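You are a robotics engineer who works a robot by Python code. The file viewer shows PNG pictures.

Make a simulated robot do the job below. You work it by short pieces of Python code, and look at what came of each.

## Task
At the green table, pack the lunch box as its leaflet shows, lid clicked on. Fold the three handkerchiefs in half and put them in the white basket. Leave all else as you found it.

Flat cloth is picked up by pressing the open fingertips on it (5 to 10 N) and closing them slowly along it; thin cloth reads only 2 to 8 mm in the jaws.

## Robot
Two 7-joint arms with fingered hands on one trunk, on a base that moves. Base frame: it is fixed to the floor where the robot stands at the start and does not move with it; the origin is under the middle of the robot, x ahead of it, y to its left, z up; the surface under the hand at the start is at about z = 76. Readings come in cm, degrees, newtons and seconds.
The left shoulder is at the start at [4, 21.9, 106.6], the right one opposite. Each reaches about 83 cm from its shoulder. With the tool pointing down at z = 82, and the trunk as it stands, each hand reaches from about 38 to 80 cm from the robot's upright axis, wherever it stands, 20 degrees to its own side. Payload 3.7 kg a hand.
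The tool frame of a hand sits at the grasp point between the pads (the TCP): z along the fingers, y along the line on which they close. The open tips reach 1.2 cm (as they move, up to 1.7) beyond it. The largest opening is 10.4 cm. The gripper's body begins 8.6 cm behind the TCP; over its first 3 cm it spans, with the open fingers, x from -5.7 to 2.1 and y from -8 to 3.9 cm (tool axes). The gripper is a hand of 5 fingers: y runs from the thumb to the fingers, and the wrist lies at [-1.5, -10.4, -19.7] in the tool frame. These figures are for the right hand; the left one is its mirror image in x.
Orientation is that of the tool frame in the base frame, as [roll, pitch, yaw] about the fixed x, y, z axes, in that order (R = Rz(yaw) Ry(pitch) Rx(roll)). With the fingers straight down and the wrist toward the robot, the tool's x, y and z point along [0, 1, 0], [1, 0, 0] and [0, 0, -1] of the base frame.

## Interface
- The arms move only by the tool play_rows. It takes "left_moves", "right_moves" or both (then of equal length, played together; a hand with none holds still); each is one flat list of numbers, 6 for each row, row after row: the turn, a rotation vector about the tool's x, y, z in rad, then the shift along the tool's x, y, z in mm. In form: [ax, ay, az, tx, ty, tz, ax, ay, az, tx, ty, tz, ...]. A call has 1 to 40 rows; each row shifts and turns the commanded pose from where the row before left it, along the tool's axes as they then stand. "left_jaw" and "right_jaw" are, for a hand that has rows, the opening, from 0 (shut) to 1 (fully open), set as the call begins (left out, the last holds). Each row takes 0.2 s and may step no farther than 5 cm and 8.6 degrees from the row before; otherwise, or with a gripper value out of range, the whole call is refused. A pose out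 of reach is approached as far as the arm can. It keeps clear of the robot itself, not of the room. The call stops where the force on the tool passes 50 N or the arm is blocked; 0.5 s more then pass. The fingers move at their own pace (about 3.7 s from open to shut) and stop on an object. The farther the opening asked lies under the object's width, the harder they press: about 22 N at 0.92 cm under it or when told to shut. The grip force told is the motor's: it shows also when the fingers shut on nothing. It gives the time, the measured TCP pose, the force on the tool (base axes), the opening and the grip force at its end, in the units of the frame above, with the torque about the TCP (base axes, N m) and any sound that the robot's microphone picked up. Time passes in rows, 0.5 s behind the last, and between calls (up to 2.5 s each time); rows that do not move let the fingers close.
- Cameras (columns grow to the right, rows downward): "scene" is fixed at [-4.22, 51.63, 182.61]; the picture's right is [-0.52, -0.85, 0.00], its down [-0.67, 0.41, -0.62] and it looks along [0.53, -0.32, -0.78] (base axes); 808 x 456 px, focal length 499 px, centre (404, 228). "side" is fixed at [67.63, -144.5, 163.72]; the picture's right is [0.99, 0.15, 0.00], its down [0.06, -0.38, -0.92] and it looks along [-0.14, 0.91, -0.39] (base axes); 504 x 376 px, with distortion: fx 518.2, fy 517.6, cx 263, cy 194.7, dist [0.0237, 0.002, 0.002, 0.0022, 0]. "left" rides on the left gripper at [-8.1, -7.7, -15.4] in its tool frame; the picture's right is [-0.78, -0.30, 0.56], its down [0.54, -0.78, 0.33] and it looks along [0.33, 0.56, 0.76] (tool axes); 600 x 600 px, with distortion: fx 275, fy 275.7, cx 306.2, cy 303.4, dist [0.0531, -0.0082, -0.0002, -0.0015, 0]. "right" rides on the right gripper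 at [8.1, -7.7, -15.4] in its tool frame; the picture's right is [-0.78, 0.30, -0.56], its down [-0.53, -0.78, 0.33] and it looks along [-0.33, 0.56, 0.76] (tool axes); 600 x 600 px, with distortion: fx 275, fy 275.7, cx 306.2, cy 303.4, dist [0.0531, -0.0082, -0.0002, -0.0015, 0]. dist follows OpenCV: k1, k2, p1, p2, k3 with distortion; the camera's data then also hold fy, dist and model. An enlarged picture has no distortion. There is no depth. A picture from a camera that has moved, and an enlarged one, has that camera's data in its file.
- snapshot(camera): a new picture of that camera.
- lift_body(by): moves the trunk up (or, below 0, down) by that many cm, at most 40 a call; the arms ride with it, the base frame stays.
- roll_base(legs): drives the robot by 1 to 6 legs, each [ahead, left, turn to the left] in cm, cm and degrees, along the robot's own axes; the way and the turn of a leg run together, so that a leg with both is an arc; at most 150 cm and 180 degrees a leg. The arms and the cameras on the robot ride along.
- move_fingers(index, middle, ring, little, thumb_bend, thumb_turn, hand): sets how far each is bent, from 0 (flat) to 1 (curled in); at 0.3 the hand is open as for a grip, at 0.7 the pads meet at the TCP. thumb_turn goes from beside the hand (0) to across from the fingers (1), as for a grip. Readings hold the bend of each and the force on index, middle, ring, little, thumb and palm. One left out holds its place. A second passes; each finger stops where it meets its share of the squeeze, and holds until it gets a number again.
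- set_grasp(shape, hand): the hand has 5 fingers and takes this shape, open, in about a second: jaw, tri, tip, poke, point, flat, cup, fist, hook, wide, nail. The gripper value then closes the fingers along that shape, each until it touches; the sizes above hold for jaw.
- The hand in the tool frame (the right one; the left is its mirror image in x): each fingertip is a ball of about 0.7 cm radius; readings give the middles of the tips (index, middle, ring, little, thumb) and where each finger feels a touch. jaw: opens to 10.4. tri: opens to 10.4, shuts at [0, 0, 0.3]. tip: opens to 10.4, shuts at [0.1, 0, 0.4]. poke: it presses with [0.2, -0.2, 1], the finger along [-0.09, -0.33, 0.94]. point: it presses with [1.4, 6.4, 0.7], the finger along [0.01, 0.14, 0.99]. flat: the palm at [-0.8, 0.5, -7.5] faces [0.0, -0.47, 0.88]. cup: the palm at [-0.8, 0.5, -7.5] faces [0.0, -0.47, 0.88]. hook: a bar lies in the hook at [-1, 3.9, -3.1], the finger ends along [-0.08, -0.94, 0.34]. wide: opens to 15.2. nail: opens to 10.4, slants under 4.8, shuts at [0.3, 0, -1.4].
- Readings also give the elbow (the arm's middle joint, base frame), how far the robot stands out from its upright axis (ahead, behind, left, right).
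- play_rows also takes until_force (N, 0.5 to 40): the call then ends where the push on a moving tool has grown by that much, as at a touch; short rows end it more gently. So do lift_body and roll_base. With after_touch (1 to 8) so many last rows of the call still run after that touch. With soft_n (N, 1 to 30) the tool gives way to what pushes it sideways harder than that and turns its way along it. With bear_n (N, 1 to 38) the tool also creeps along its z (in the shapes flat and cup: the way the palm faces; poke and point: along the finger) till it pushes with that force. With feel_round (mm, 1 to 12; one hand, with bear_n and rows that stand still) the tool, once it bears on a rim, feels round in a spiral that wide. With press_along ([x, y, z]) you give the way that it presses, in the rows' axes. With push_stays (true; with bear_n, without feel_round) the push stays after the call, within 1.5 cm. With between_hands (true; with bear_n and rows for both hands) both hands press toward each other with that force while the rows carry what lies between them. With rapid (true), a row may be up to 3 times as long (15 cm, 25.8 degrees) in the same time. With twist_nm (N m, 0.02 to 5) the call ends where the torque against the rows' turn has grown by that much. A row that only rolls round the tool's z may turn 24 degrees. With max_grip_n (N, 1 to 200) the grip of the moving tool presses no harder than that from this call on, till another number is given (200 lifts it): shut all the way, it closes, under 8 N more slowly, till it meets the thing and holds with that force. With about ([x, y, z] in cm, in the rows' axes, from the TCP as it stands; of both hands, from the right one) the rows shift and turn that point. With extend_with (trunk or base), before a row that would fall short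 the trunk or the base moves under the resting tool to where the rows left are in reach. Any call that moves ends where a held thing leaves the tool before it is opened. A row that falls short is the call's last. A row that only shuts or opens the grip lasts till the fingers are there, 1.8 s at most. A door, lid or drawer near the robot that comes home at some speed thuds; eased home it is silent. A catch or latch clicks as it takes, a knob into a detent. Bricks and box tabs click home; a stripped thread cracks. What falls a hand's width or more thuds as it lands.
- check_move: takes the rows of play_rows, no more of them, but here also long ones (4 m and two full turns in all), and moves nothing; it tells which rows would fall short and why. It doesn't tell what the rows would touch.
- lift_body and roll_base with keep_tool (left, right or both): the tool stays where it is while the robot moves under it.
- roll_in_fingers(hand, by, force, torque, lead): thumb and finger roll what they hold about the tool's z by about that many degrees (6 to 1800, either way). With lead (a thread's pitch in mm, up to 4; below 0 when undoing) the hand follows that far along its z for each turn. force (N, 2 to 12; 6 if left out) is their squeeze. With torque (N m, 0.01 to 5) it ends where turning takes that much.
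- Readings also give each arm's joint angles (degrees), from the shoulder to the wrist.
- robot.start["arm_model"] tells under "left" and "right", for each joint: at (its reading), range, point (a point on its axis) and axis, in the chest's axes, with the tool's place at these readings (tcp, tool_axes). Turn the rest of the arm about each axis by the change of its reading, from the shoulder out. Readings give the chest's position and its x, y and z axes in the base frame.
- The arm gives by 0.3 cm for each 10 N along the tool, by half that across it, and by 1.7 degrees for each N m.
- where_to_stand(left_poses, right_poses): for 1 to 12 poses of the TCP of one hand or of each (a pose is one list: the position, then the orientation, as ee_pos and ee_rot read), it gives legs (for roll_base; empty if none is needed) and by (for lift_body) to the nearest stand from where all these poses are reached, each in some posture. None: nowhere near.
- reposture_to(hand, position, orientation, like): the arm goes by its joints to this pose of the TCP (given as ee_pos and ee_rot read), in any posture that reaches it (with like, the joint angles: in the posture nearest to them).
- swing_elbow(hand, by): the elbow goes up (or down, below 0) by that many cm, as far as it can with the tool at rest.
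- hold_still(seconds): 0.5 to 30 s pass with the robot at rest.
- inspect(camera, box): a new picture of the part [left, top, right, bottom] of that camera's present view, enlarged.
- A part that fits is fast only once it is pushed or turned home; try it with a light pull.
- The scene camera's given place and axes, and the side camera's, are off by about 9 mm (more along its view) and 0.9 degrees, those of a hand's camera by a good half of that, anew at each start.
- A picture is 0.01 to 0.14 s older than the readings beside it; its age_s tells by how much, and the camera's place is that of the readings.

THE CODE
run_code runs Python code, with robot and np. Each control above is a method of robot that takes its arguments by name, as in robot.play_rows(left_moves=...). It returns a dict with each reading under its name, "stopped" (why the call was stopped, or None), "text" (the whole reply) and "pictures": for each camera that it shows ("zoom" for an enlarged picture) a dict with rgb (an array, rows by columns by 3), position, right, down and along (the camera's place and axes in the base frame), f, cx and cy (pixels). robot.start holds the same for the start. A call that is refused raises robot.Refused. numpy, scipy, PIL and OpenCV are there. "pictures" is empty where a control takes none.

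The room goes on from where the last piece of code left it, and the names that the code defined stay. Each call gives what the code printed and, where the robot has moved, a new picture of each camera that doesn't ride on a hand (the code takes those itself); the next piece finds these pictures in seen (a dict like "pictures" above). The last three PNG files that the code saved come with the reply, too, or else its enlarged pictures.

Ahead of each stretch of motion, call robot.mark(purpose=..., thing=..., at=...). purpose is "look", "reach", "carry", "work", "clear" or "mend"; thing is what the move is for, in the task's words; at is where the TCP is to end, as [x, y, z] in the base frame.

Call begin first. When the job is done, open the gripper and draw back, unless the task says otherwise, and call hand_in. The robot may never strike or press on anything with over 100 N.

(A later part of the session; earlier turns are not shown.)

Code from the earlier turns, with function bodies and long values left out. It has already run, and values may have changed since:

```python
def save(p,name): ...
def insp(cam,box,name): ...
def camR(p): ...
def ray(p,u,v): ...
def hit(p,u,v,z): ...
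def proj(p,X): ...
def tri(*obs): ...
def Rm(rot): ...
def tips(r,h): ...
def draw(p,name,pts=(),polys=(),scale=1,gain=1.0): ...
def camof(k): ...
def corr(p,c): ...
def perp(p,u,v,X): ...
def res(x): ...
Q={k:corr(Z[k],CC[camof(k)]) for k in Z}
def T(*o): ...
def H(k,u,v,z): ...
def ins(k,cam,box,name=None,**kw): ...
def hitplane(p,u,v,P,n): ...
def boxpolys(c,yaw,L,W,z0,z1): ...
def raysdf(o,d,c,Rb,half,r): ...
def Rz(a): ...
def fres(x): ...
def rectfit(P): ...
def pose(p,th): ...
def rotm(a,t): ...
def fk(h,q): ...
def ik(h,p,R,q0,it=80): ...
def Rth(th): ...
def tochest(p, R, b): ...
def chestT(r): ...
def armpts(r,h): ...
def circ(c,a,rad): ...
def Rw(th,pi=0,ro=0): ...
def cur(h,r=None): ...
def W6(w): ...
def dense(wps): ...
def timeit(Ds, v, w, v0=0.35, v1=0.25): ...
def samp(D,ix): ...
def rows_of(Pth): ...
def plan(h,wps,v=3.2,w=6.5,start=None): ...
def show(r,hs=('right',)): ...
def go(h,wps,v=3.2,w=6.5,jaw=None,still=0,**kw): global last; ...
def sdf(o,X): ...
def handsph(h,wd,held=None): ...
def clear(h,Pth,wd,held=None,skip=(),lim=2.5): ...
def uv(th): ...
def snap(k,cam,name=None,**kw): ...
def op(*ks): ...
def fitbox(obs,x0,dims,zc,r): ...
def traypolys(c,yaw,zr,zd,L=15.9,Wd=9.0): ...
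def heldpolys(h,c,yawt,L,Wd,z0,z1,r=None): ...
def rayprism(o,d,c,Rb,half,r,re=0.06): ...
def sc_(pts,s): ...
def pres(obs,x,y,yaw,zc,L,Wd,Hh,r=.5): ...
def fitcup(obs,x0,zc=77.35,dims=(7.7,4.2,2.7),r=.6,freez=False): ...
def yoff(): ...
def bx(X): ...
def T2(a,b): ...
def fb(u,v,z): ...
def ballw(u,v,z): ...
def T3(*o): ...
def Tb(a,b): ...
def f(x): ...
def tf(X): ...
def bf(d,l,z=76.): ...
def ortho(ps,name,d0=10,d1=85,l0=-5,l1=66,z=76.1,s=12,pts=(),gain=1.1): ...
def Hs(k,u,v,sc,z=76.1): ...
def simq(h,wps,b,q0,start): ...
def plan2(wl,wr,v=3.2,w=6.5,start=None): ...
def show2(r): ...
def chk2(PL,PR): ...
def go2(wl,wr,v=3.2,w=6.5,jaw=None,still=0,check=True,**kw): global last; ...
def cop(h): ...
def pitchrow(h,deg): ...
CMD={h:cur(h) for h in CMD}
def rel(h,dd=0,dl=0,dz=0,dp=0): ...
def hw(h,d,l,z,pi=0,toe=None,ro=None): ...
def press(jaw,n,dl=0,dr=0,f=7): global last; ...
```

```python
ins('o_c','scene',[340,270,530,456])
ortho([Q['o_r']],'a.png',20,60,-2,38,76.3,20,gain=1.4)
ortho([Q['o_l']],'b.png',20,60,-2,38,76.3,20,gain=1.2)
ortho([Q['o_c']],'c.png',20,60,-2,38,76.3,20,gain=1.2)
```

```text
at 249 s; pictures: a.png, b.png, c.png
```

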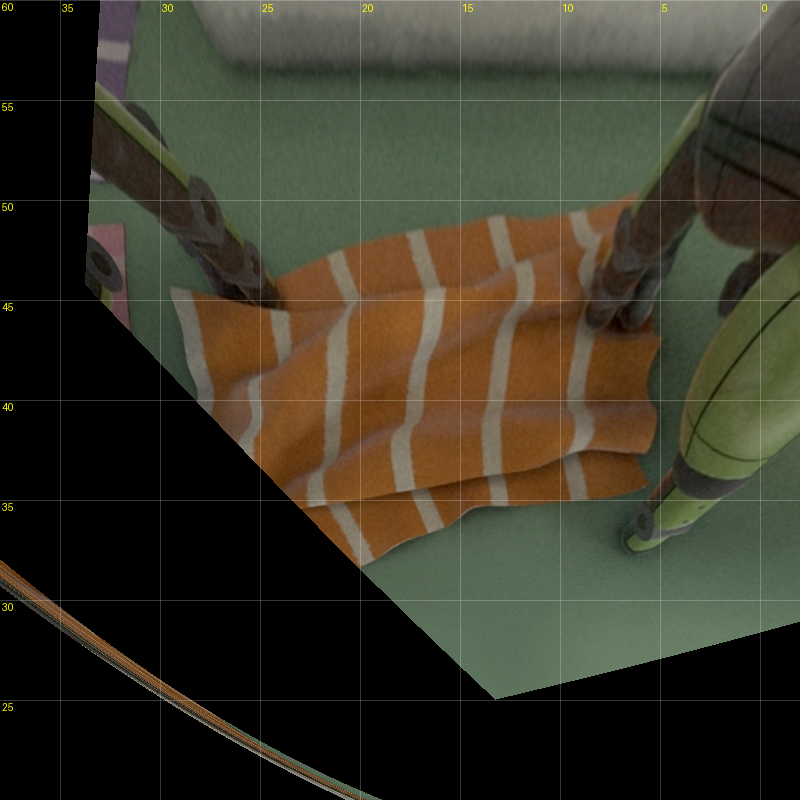

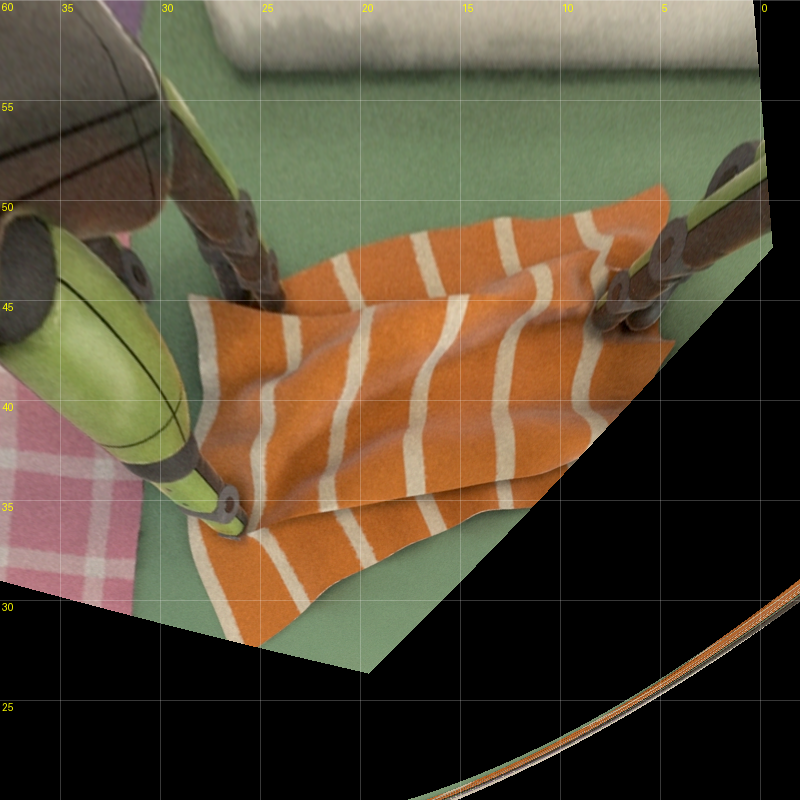

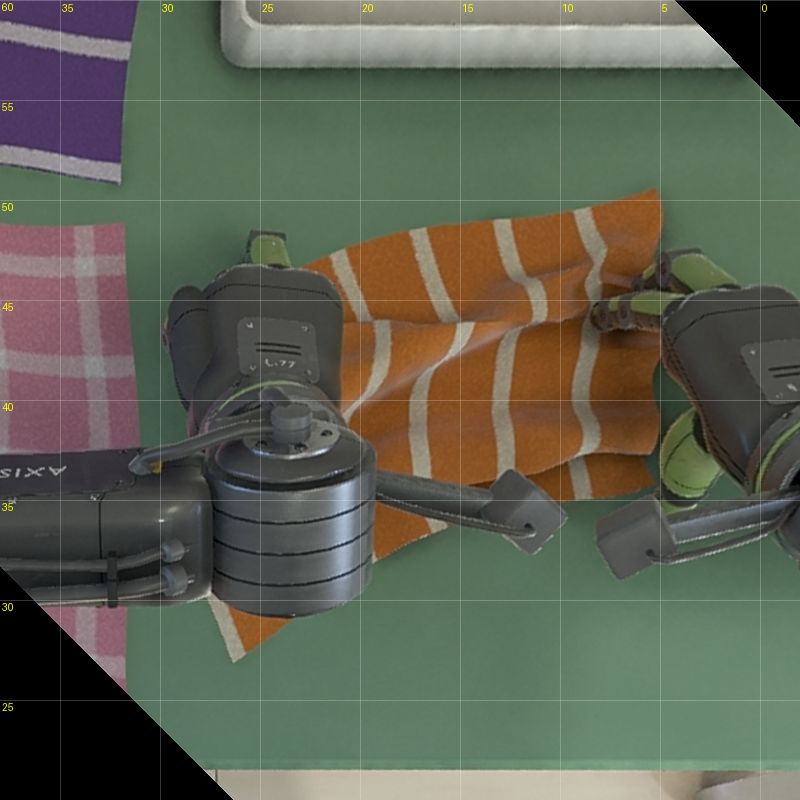

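```python
def tipw(h,p,d,l,z,pi,toe,ro):
    w=hw(h,d,l,z,pi,toe,ro); R=Rw(*w[3:]); w[:3]=list(np.array(w[:3])-R@np.array(p)); return w
pf=[0,5.42,.38]; pt=[0,-5.55,.3]
wl=[rel('left',dz=1.6,dp=-2),tipw('left',pf,45.4,22.9,78.6,-8,20,2),tipw('left',pf,45.3,22.3,76.85,-8,22,1)]
wr=[rel('right',dz=2.0,dp=3),tipw('right',pt,35.6,7.8,78.8,12,10,7),tipw('right',pt,36.2,8.1,77.2,12,10,8)]
PL,PR=plan2(wl,wr,1.2,4); print(len(PL),chk2(PL,PR))
wl2=[tipw('left',pf,50.9,23.3,76.85,-8,22,1)]; wr2=[tipw('right',pt,26.8,8.4,77.2,12,10,8)]
A,B=plan2(wl2,wr2,1,4,start={'left':PL[-1],'right':PR[-1]})
print(chk2(np.r_[PL,A[1:]],np.r_[PR,B[1:]]))
clear('left',np.r_[PL,A[1:]],9.4,skip=('table',)); clear('right',np.r_[PR,B[1:]],9.4,skip=('table',))
```

```text
10 every row is in reach
right hand would fall short: row 18, 19, 20 (row 18: joint 4 at its end (1 is at the shoulder); short by 0.7 cm and 0.0 degrees; the last pose is in reach with the trunk moved by 5.0 cm; with extend_with the robot looks for a place from which the rows are in reach)
21 rows {}
21 rows {}
at 249 s; pictures: scene, side
```

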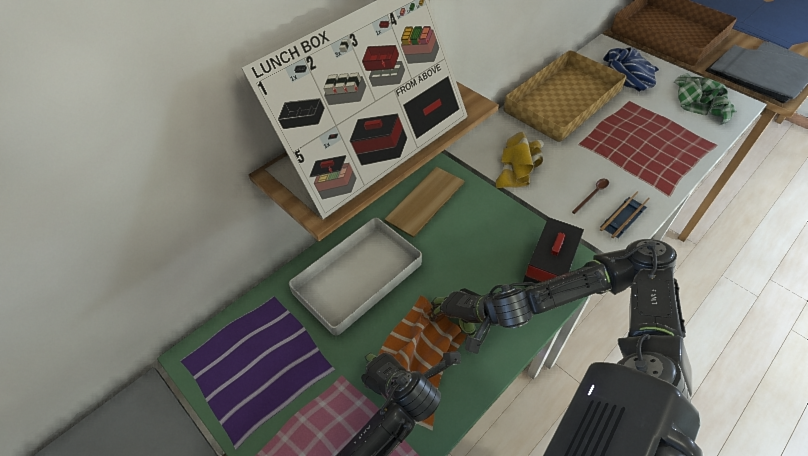

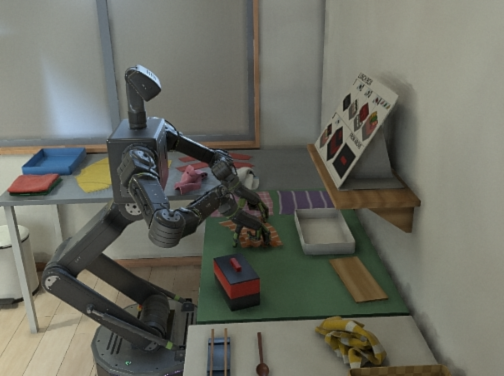

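```python
wr=[rel('right',dz=2.0,dp=3),tipw('right',pt,35.6,7.8,78.8,11,16,9),tipw('right',pt,36.2,8.1,77.2,11,18,10)]
PL,PR=plan2(wl,wr,1.2,4)
wr2=[tipw('right',pt,26.8,8.4,77.2,9,18,12)]
A,B=plan2(wl2,wr2,1,4,start={'left':PL[-1],'right':PR[-1]})
t=chk2(np.r_[PL,A[1:]],np.r_[PR,B[1:]]); print(t)
clear('left',np.r_[PL,A[1:]],9.4,skip=('table',)); clear('right',np.r_[PR,B[1:]],9.4,skip=('table',))
if t.startswith('every'):
    robot.mark(purpose='mend',thing='orange handkerchief',at=[float(x) for x in wr[-1][:3]])
    go2(wl,wr,1.2,4,still=1)
    snap('o_r','right','b.png',gain=1.4); snap('o_l','left','c.png',gain=1.2); ins('o_s','side',[205,212,295,268],'a.png',gain=1.3)
```

```text
every row is in reach
21 rows {}
21 rows {}
t 251.4 stopped None []
left [40.18 24.32 77.82] [-22.16  -8.3   -1.11] F [-0.2, 0.9, 2.7] w 9.24 g 0.0 ff [0.0, 0.0, 0.0, 0.0, 0.0, 0.0] el [29. 57. 92.] q [ 60.  16. -72. 108.  40. -90.  58.] 
   tips [[-0.77, 5.42, 0.4], [0.96, 5.36, 0.4], [-0.02, -5.53, 0.32]]
right [41.19  9.65 78.25] [17.66  9.95  9.95] F [0.6, 0.2, 1.5] w 9.49 g 0.0 ff [0.0, 0.0, 0.0, 0.1, 0.2, 0.1] el [ 13. -23.  99.] q [ 51.  68. -71. 128.  38. -45.  57.] 
   tips [[0.9, 5.32, 0.34], [-0.87, 5.37, 0.44], [0.07, -5.41, 0.3]]
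at 251 s; pictures: scene, side, b.png, c.png, a.png
```

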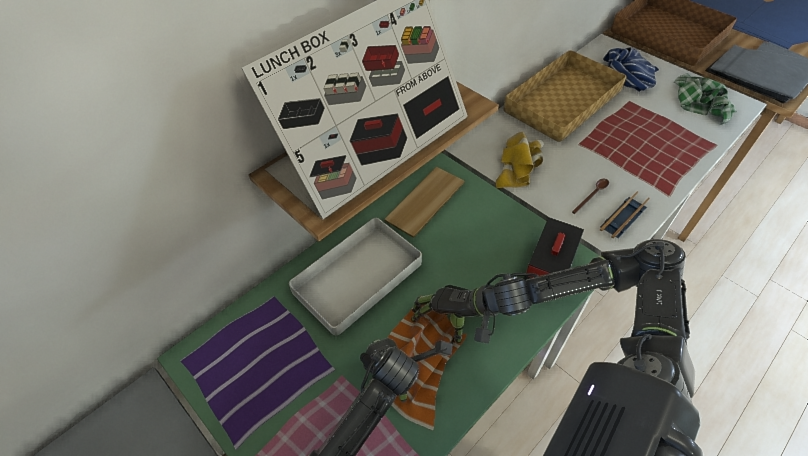

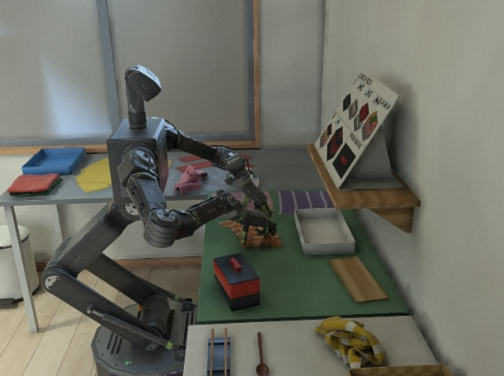

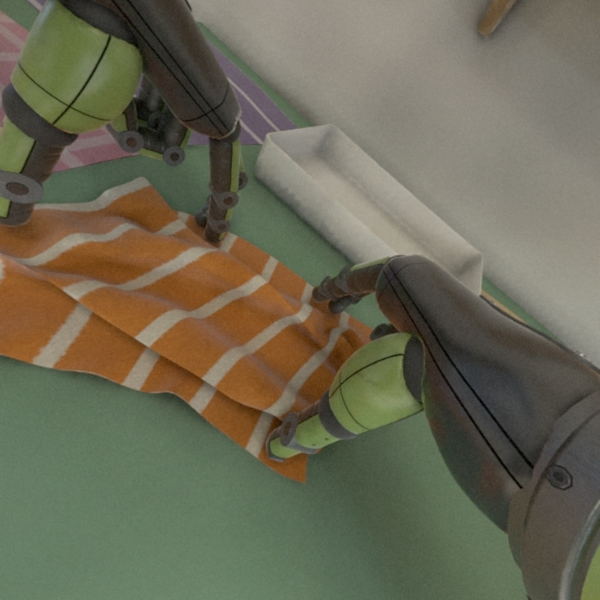

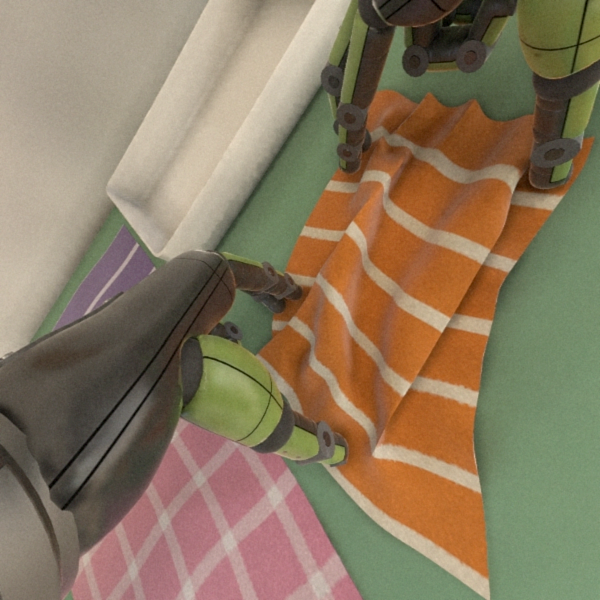

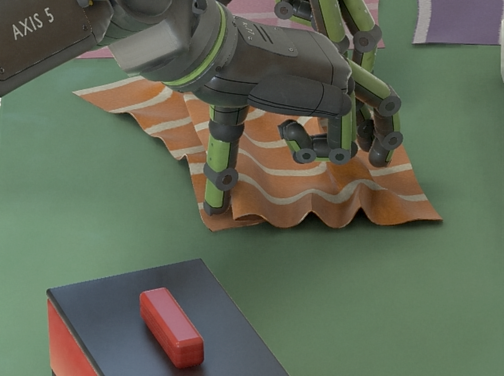

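```python
robot.mark(purpose='mend',thing='orange handkerchief',at=[float(x) for x in wr2[-1][:3]])
go2(wl2,wr2,.8,4,still=1,bear_n=3)
snap('o_r','right'); snap('o_l','left'); ins('o_s','side',[205,212,295,268],'c.png',gain=1.3)
ortho([Q['o_r']],'a.png',20,60,-2,38,76.3,20,gain=1.4)
ortho([Q['o_l']],'b.png',20,60,-2,38,76.3,20,gain=1.2)
```

```text
t 254.9 stopped None []
left [45.63 25.21 77.8 ] [-22.36  -8.1   -1.11] F [-1.7, -0.5, 3.0] w 9.3 g 0.0 ff [0.0, 0.0, 0.1, 0.0, 0.1, 0.0] el [29. 57. 93.] q [ 62.  16. -70.  97.  43. -84.  50.] 
   tips [[-0.77, 5.42, 0.4], [0.91, 5.44, 0.43], [-0.02, -5.53, 0.32]]
right [31.79 10.08 77.91] [17.64  8.01 12.42] F [-0.2, -0.3, 1.0] w 9.49 g 0.0 ff [0.0, 0.0, 0.0, 0.1, 1.0, 0.0] el [  8. -25. 101.] q [ 42.  78. -71. 143.  27. -45.  68.] 
   tips [[0.9, 5.32, 0.34], [-0.87, 5.37, 0.44], [0.11, -5.67, 0.19]]
at 255 s; pictures: scene, side, c.png, a.png, b.png
```

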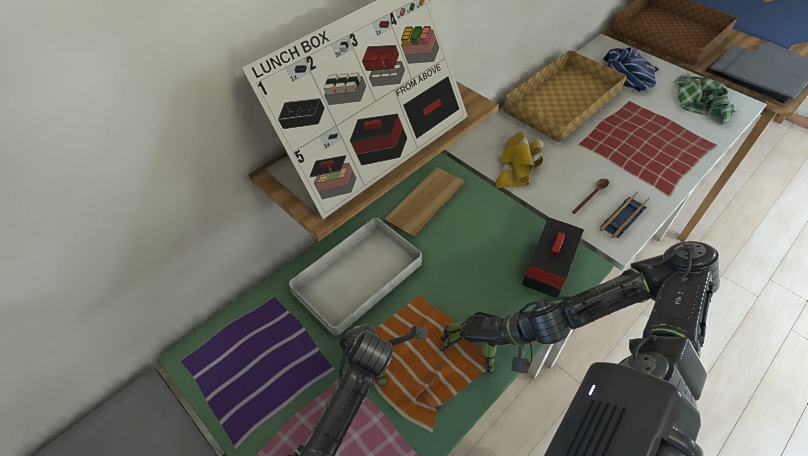

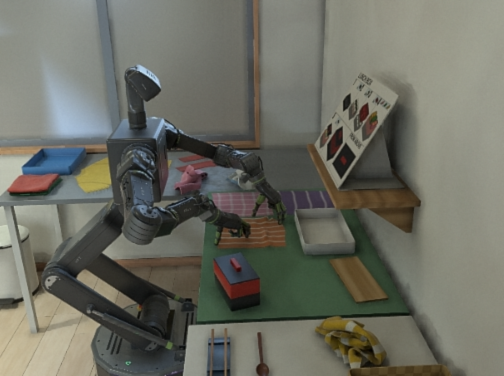

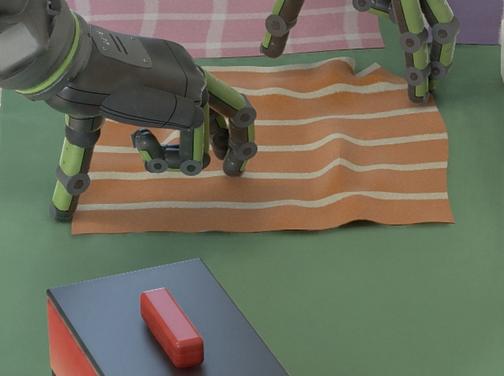

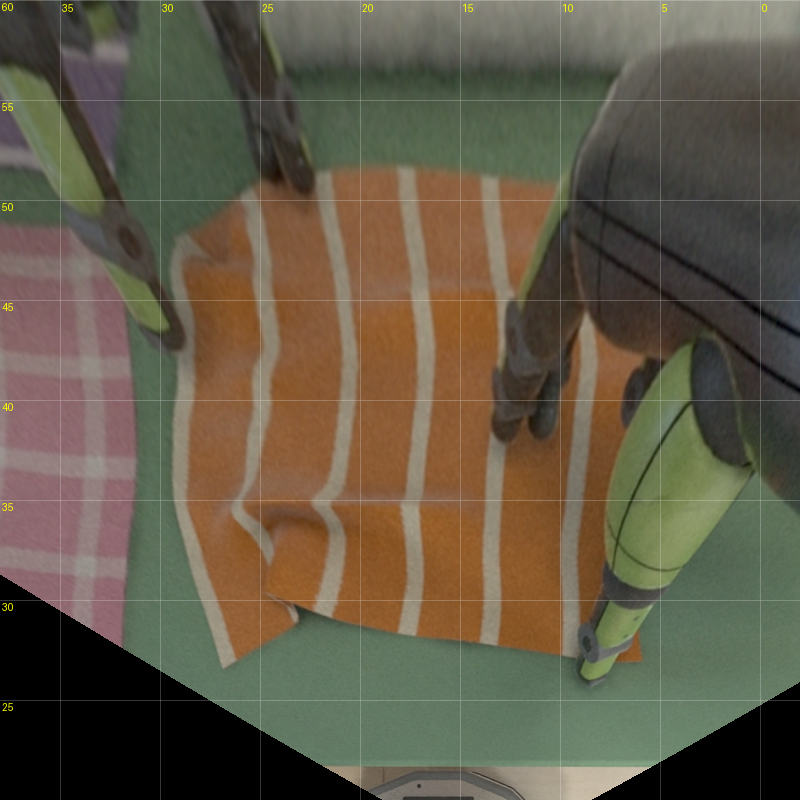

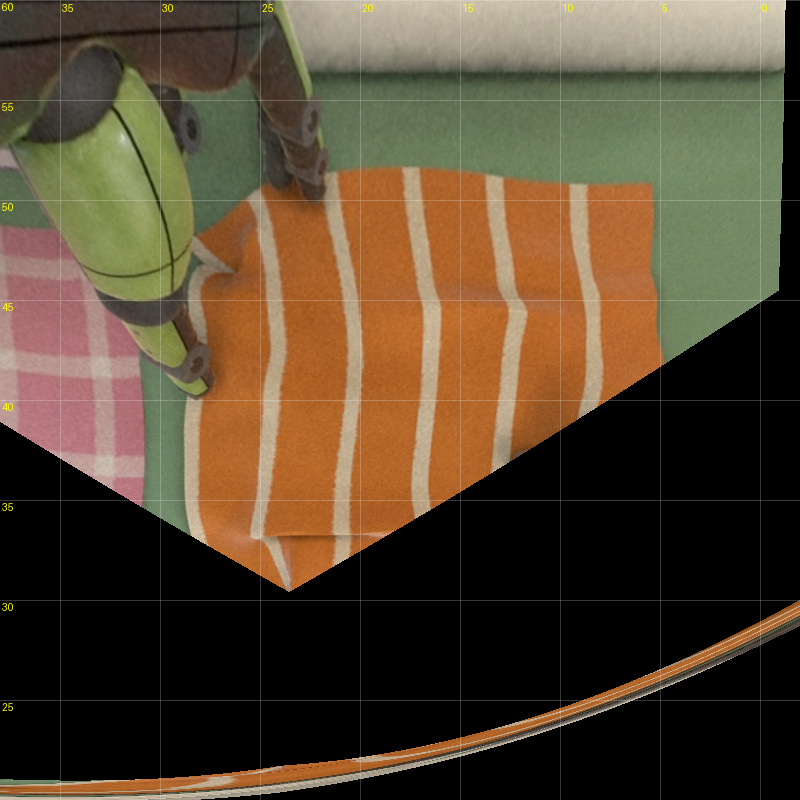

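```python
robot.mark(purpose='reach',thing='orange handkerchief',at=bf(39.2,7.3,77.45).tolist())
go2([],[],still=1) if False else None
go2([rel('left',dz=2.0,dp=2,dd=-.3)],[rel('right',dz=1.8,dp=-2,dd=.3)],v=1.2)
go2([hw('left',41,26.2,79.9,0,10,1.5),hw('left',38.85,26.4,78.6,1,6,1.5),hw('left',38.85,26.4,77.35,1,6,1.5)],[hw('right',37.5,7.6,79.9,2,9,4),hw('right',39.2,7.3,78.9,1,6,1.5),hw('right',39.2,7.3,77.75,1,6,1.5)],v=1.0,w=3,jaw=.40,still=2)
F0={h:cop(h) for h in('left','right')}
press(None,6,0,0,7)
snap('o_r','right','a.png',gain=1.4); snap('o_l','left','b.png',gain=1.2)
```

```text
t 256.2 stopped None []
left [45.49 25.27 79.62] [-22.03  -6.3   -1.21] F [0.1, 0.3, 0.0] w 9.27 g 0.0 ff [0.0, 0.0, 0.1, 0.0, 0.1, 0.1] el [30. 57. 93.] q [ 63.  17. -69. 100.  42. -86.  51.] 
   tips [[-0.77, 5.42, 0.4], [0.91, 5.44, 0.43], [-0.02, -5.53, 0.32]]
right [32.18 10.16 79.73] [17.69  6.16 12.07] F [0.0, 0.0, -0.1] w 9.18 g 0.0 ff [0.1, 0.0, 0.1, 0.0, 0.0, 0.1] el [  8. -24. 101.] q [ 46.  78. -69. 144.  36. -49.  64.] 
   tips [[0.9, 5.32, 0.34], [-0.87, 5.37, 0.44], [-0.01, -5.44, 0.23]]
t 259.0 stopped None []
left [38.95 26.48 77.19] [-5.69  0.6  -1.2 ] F [0.2, 0.3, 0.3] w 4.15 g 0.0 ff [0.0, 0.1, 0.0, 0.0, 0.1, 0.1] el [27. 58. 89.] q [ 56.  18. -76. 118.  23. -99.  77.] 
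   tips [[-0.72, 2.79, 0.43], [0.89, 2.85, 0.27], [-0.05, -2.96, 0.27]]
right [39.3   7.26 77.75] [6.08 1.   1.3 ] F [0.3, 0.0, 0.0] w 4.09 g 0.0 ff [0.1, 0.0, 0.1, 0.0, 0.0, 0.0] el [ 15. -21.  97.] q [ 52.  64. -68. 132.  36. -72.  64.] 
   tips [[0.86, 2.78, 0.39], [-0.96, 2.87, 0.44], [0.01, -2.81, 0.29]]
t 260.6 stopped None []
left [38.94 26.44 77.13] [-5.68  0.7  -1.3 ] F [1.0, 0.5, 5.7] w 4.06 g 0.1 ff [0.1, 0.0, 0.0, 0.1, 0.0, 0.1] el [27. 58. 89.] q [ 55.  18. -76. 118.  23. -99.  77.] 
   tips [[-0.72, 2.79, 0.43], [0.84, 2.77, 0.42], [-0.01, -2.82, 0.28]]
right [39.28  7.33 77.47] [6.08 1.   1.3 ] F [-0.5, -1.2, 6.3] w 4.19 g 0.0 ff [0.0, 0.0, 0.0, 0.0, 0.1, 0.0] el [ 15. -21.  97.] q [ 52.  63. -68. 132.  36. -71.  64.] 
   tips [[0.86, 2.78, 0.39], [-0.96, 2.87, 0.44], [0.03, -2.95, 0.33]]
left dF [-0.17  0.3  -5.88] dM [0.09 0.03 0.01] cop y -1.5
right dF [-0.23 -0.65 -5.51] dM [ 0.2   0.01 -0.04] cop y -3.6
at 261 s; pictures: scene, side, a.png, b.png
```

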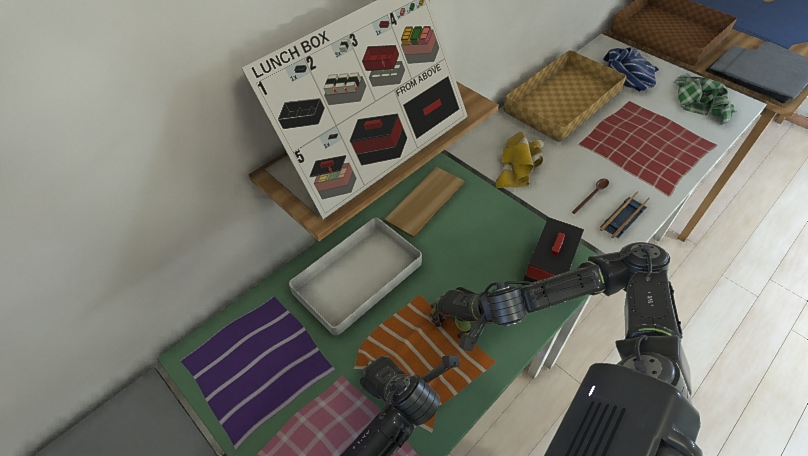

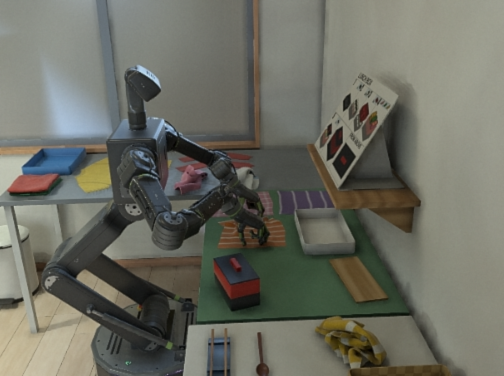

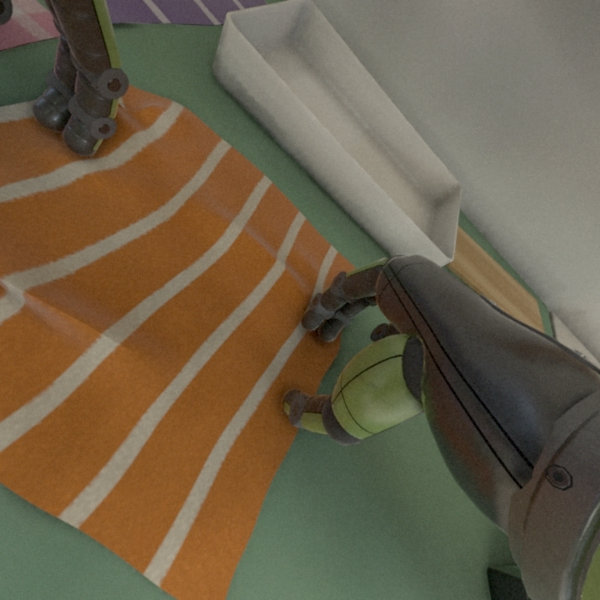

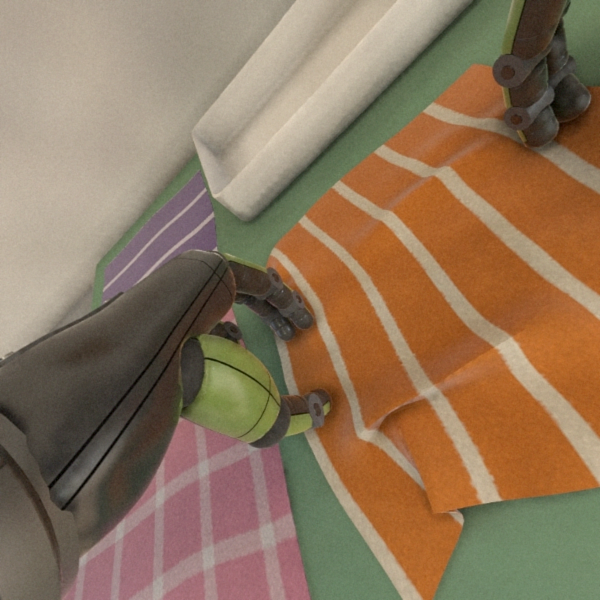

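```python
press(None,5,-.3,-.7,7)
```

```text
t 261.8 stopped None []
left [38.96 26.45 77.13] [-5.69  0.5  -1.3 ] F [0.7, 1.4, 5.6] w 4.09 g 0.0 ff [0.1, 0.0, 0.1, 0.0, 0.0, 0.0] el [27. 58. 89.] q [ 55.  18. -75. 117.  23. -99.  77.] 
   tips [[-0.72, 2.79, 0.43], [0.84, 2.77, 0.42], [-0.01, -2.82, 0.28]]
right [39.24  7.33 77.45] [6.19 0.6  1.  ] F [-0.3, -1.2, 6.9] w 4.15 g 0.1 ff [0.0, 0.0, 0.0, 0.0, 0.0, 0.0] el [ 15. -21.  97.] q [ 52.  63. -68. 131.  36. -72.  64.] 
   tips [[0.86, 2.78, 0.39], [-0.74, 2.82, 0.4], [0.03, -2.93, 0.29]]
left dF [ 0.58  0.49 -7.13] dM [ 0.12 -0.    0.04] cop y -1.7
right dF [-1.01 -1.   -6.71] dM [ 0.15 -0.02 -0.04] cop y -2.2
at 262 s; pictures: scene, side
```

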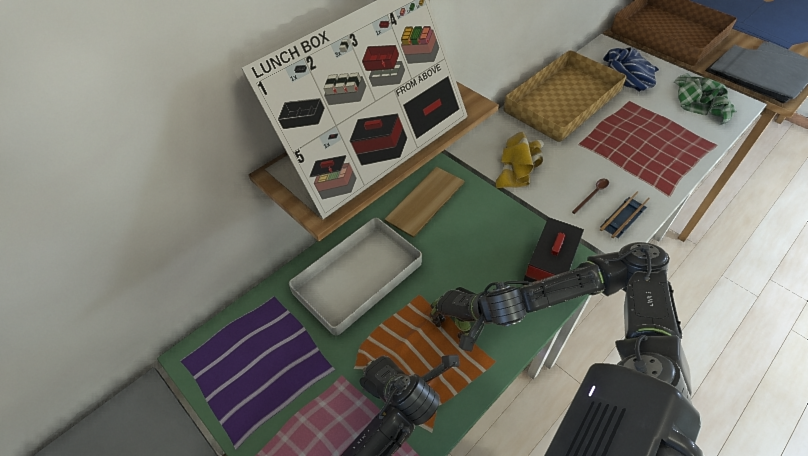

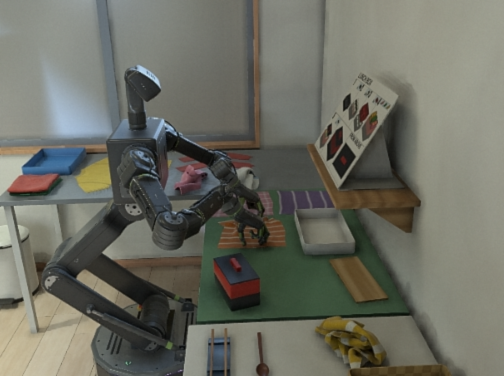

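```python
robot.mark(purpose='work',thing='orange handkerchief',at=CMD['right'][:3].tolist())
press(0,10,-.2,-.2,7)
ins('o_s','side',[225,215,285,260],'a.png',gain=1.3)
snap('o_r','right','b.png',gain=1.4); snap('o_l','left','c.png',gain=1.2)
```

```text
t 264.3 stopped None []
left [38.93 26.53 76.9 ] [-5.79  0.5  -1.3 ] F [0.1, 2.1, 4.8] w 0.84 g 22.0 ff [0.1, 0.0, 0.0, 0.0, 0.0, 0.0] el [27. 58. 89.] q [ 55.  18. -76. 117.  23. -99.  77.] 
   tips [[-0.76, 0.1, 0.22], [0.95, 0.8, 0.04], [0.09, -0.41, -0.15]]
right [39.34  7.35 77.19] [6.19 0.5  1.5 ] F [0.8, -0.4, 5.5] w 0.31 g 22.8 ff [0.1, 0.1, 0.0, 0.0, 0.0, 0.1] el [ 15. -21.  97.] q [ 51.  63. -68. 131.  37. -71.  64.] 
   tips [[0.61, -0.42, 0.22], [-0.89, 0.33, 0.03], [-0.29, -0.27, -0.08]]
left dF [-0.09  0.85 -5.48] dM [ 0.01 -0.05  0.03] cop y -0.1
right dF [ 0.2  -0.03 -5.98] dM [-0.02  0.    0.02] cop y 0.4
at 265 s; pictures: scene, side, a.png, b.png, c.png
```

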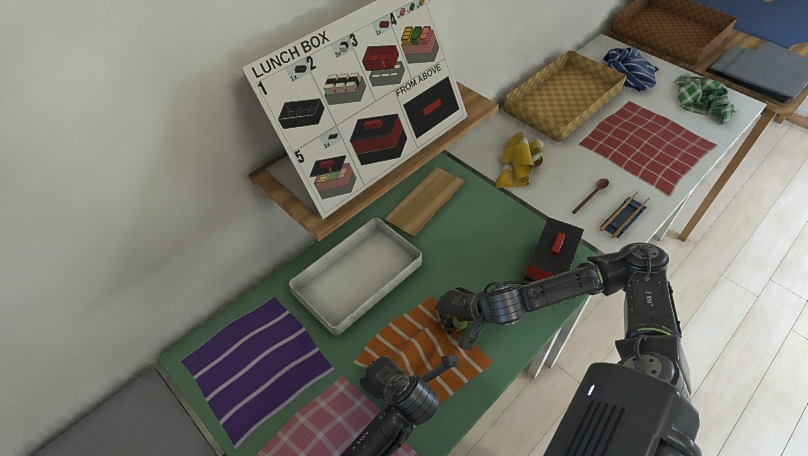

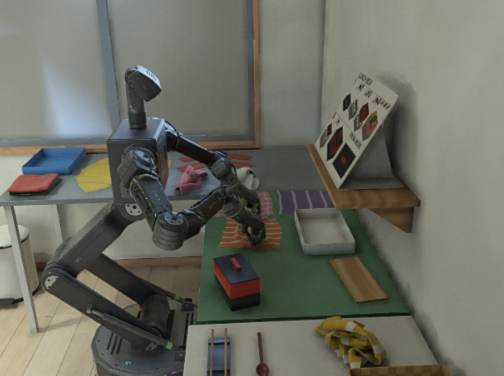

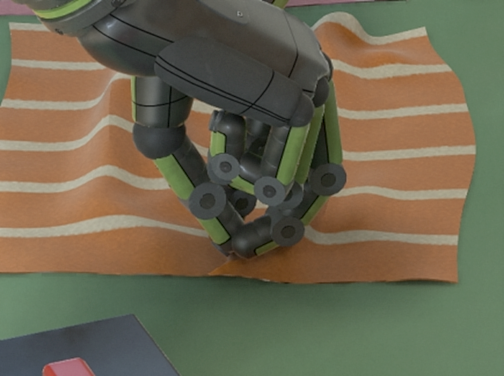

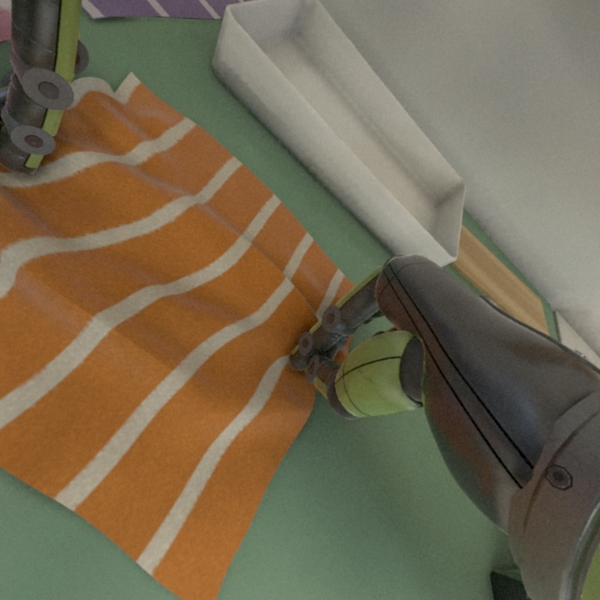

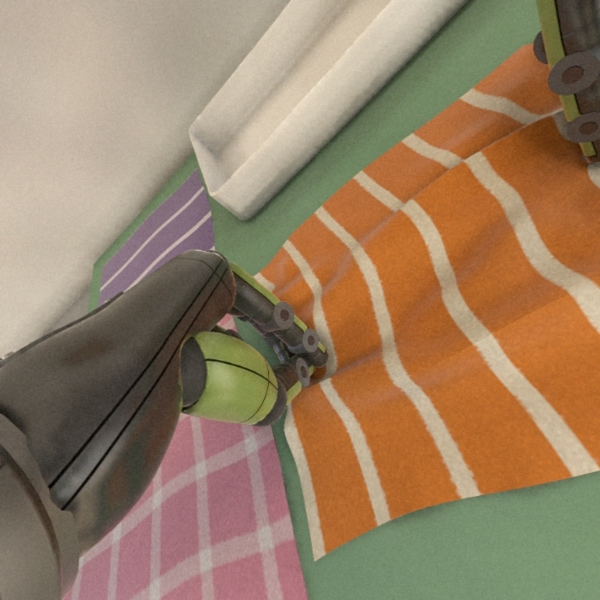

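```python
robot.mark(purpose='carry',thing='orange handkerchief',at=bf(39.4,7.35,79.7).tolist())
go2([rel('left',dz=2.6,dl=-.05)],[rel('right',dz=2.6,dl=.05)],v=.8)
ins('o_s','side',[225,215,285,260],'a.png',gain=1.3)
snap('o_r','right','b.png',gain=1.4); snap('o_l','left','c.png',gain=1.2)
```

```text
t 265.5 stopped stopped in row 1 (right hand): the held thing left the tool; the commanded pose is now the measured one []
left [38.95 26.43 77.08] [-5.79  0.3  -1.3 ] F [0.6, -0.3, 1.8] w 0.0 g 22.2 ff [0.1, 0.0, 0.1, 0.1, 0.1, 0.0] el [27. 58. 89.] q [ 55.  18. -75. 117.  24. -99.  77.] 
   tips [[-0.74, -0.23, 0.35], [1.03, 0.72, 0.33], [0.11, -0.34, 0.0]]
right [39.29  7.35 77.28] [6.2 0.2 1.4] F [0.4, 0.7, 0.9] w 0.0 g 22.5 ff [0.1, 0.1, 0.0, 0.1, 0.1, 0.0] el [ 15. -21.  97.] q [ 52.  63. -68. 131.  37. -71.  64.] 
   tips [[0.69, -0.42, 0.2], [-0.95, 0.35, 0.16], [-0.2, 0.03, -0.14]]
at 266 s; pictures: scene, side, a.png, b.png, c.png
```

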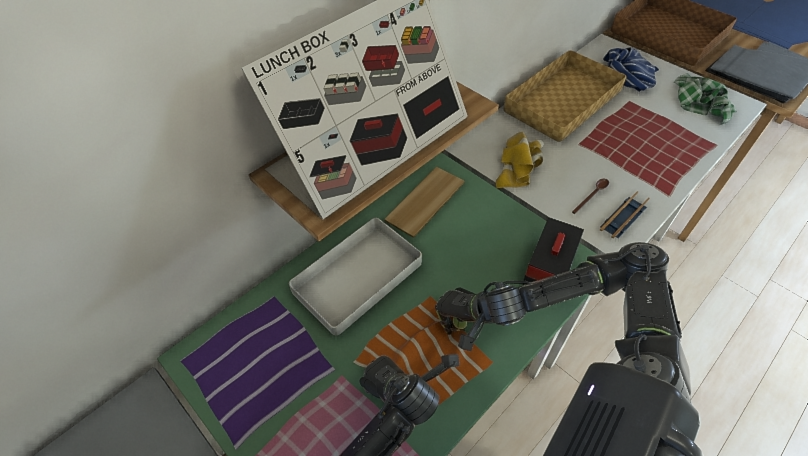

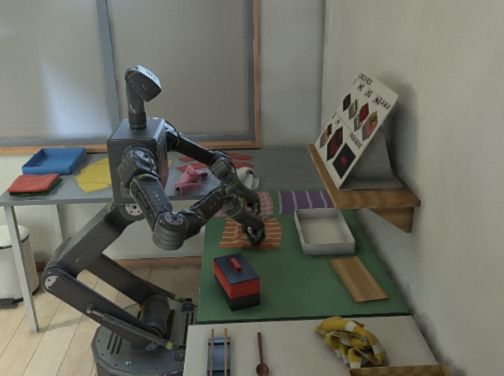

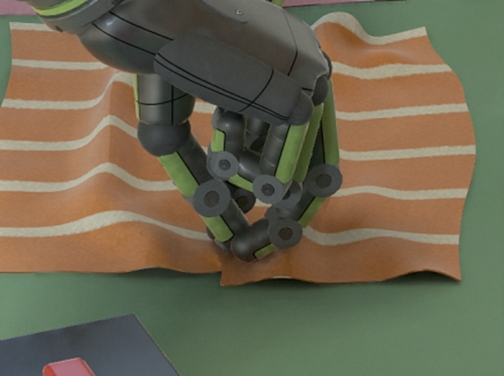

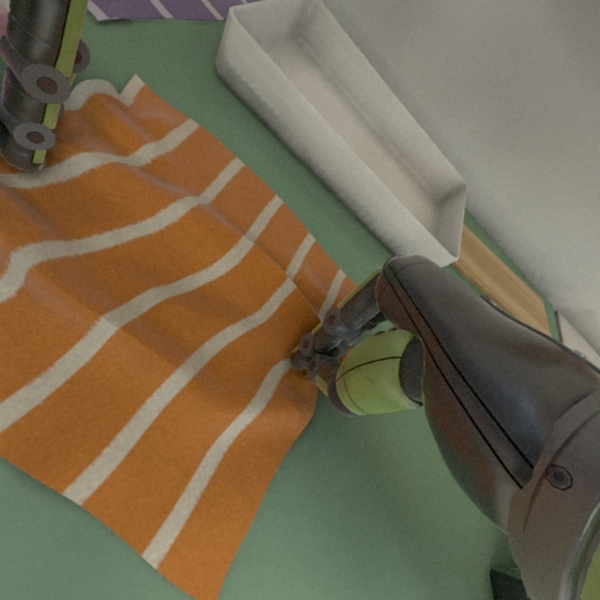

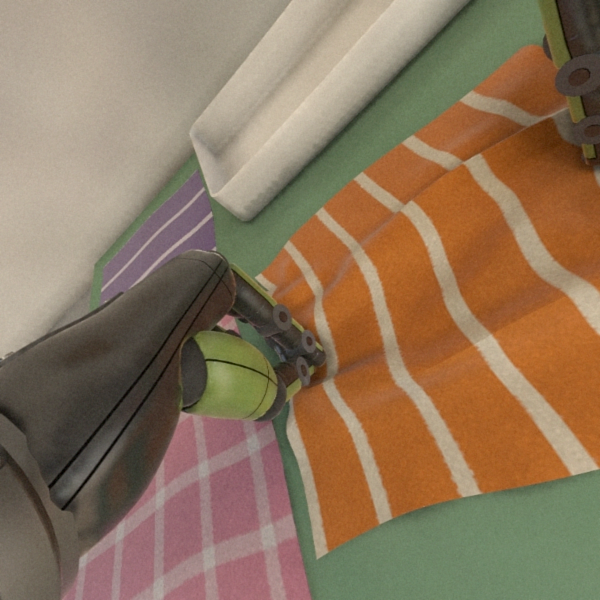

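```python
go2([rel('left',dz=2.2)],[rel('right',dz=2.2)],v=.9)
ins('o_s','side',[215,208,295,268],'a.png',gain=1.3)
snap('o_r','right','b.png',gain=1.4); snap('o_l','left','c.png',gain=1.2)
```

```text
t 267.1 stopped None []
left [38.91 26.39 79.3 ] [-5.79  0.3  -1.3 ] F [0.2, 0.3, 0.0] w 0.0 g 22.0 ff [0.2, 0.0, 0.0, 0.0, 0.0, 0.0] el [28. 57. 90.] q [  57.   17.  -73.  119.   26. -102.   76.] 
   tips [[-0.74, -0.23, 0.35], [1.03, 0.72, 0.33], [0.11, -0.34, 0.0]]
right [39.28  7.34 79.44] [6.3 0.2 1.4] F [0.1, -0.1, -0.2] w 0.31 g 3.6 ff [0.0, 0.0, 0.0, 0.1, 0.0, 0.0] el [ 15. -21.  98.] q [ 54.  64. -66. 132.  41. -74.  63.] 
   tips [[0.94, 0.09, 0.45], [-1.0, 0.73, 0.33], [-0.25, -0.5, -0.01]]
at 267 s; pictures: scene, side, a.png, b.png, c.png
```

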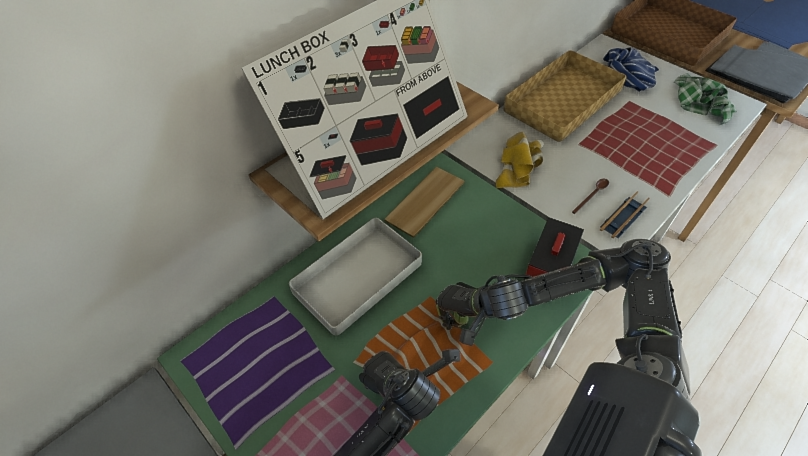

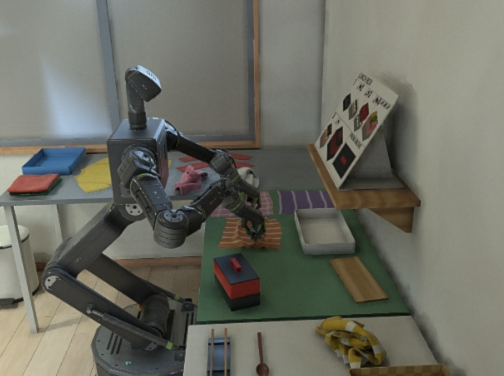

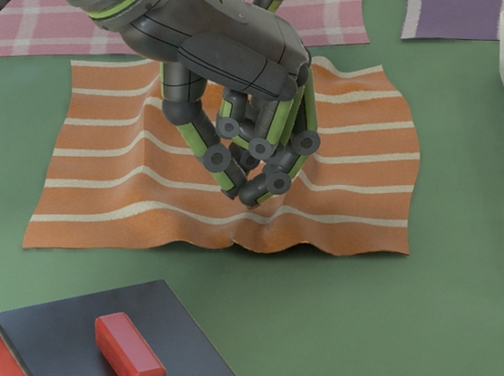

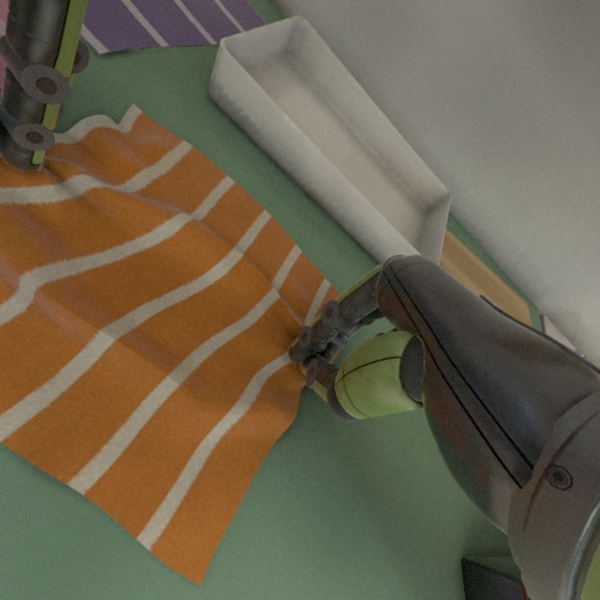

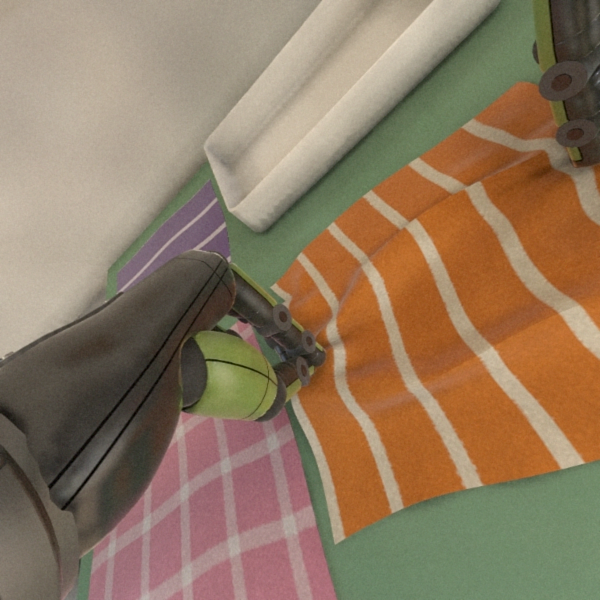

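```python
robot.mark(purpose='mend',thing='orange handkerchief',at=CMD['right'][:3].tolist())
go2([],[],jaw=.45,still=6)
snap('o_r','right'); snap('o_l','left'); ins('o_s','side',[215,215,290,271],'c.png',gain=1.3); ins('o_c','scene',[340,270,530,456])
ortho([Q['o_r']],'a.png',24,56,0,33,76.3,26,gain=1.4)
ortho([Q['o_l']],'b.png',24,56,0,33,76.3,26,gain=1.2)
```

```text
t 269.3 stopped None []
left [38.93 26.39 79.29] [-5.79  0.3  -1.3 ] F [0.2, 0.4, 0.3] w 4.71 g 0.0 ff [0.1, 0.0, 0.0, 0.0, 0.0, 0.1] el [28. 57. 90.] q [  57.   17.  -73.  119.   26. -102.   76.] 
   tips [[-0.9, 3.02, 0.38], [0.89, 3.15, 0.48], [0.01, -3.19, 0.34]]
right [39.27  7.33 79.42] [6.2 0.2 1.4] F [0.3, -0.1, 0.0] w 4.74 g 0.0 ff [0.0, 0.1, 0.0, 0.1, 0.1, 0.1] el [ 15. -21.  98.] q [ 54.  64. -66. 132.  41. -74.  63.] 
   tips [[0.82, 3.1, 0.42], [-0.91, 2.99, 0.41], [-0.03, -3.18, 0.21]]
at 269 s; pictures: scene, side, c.png, a.png, b.png
```

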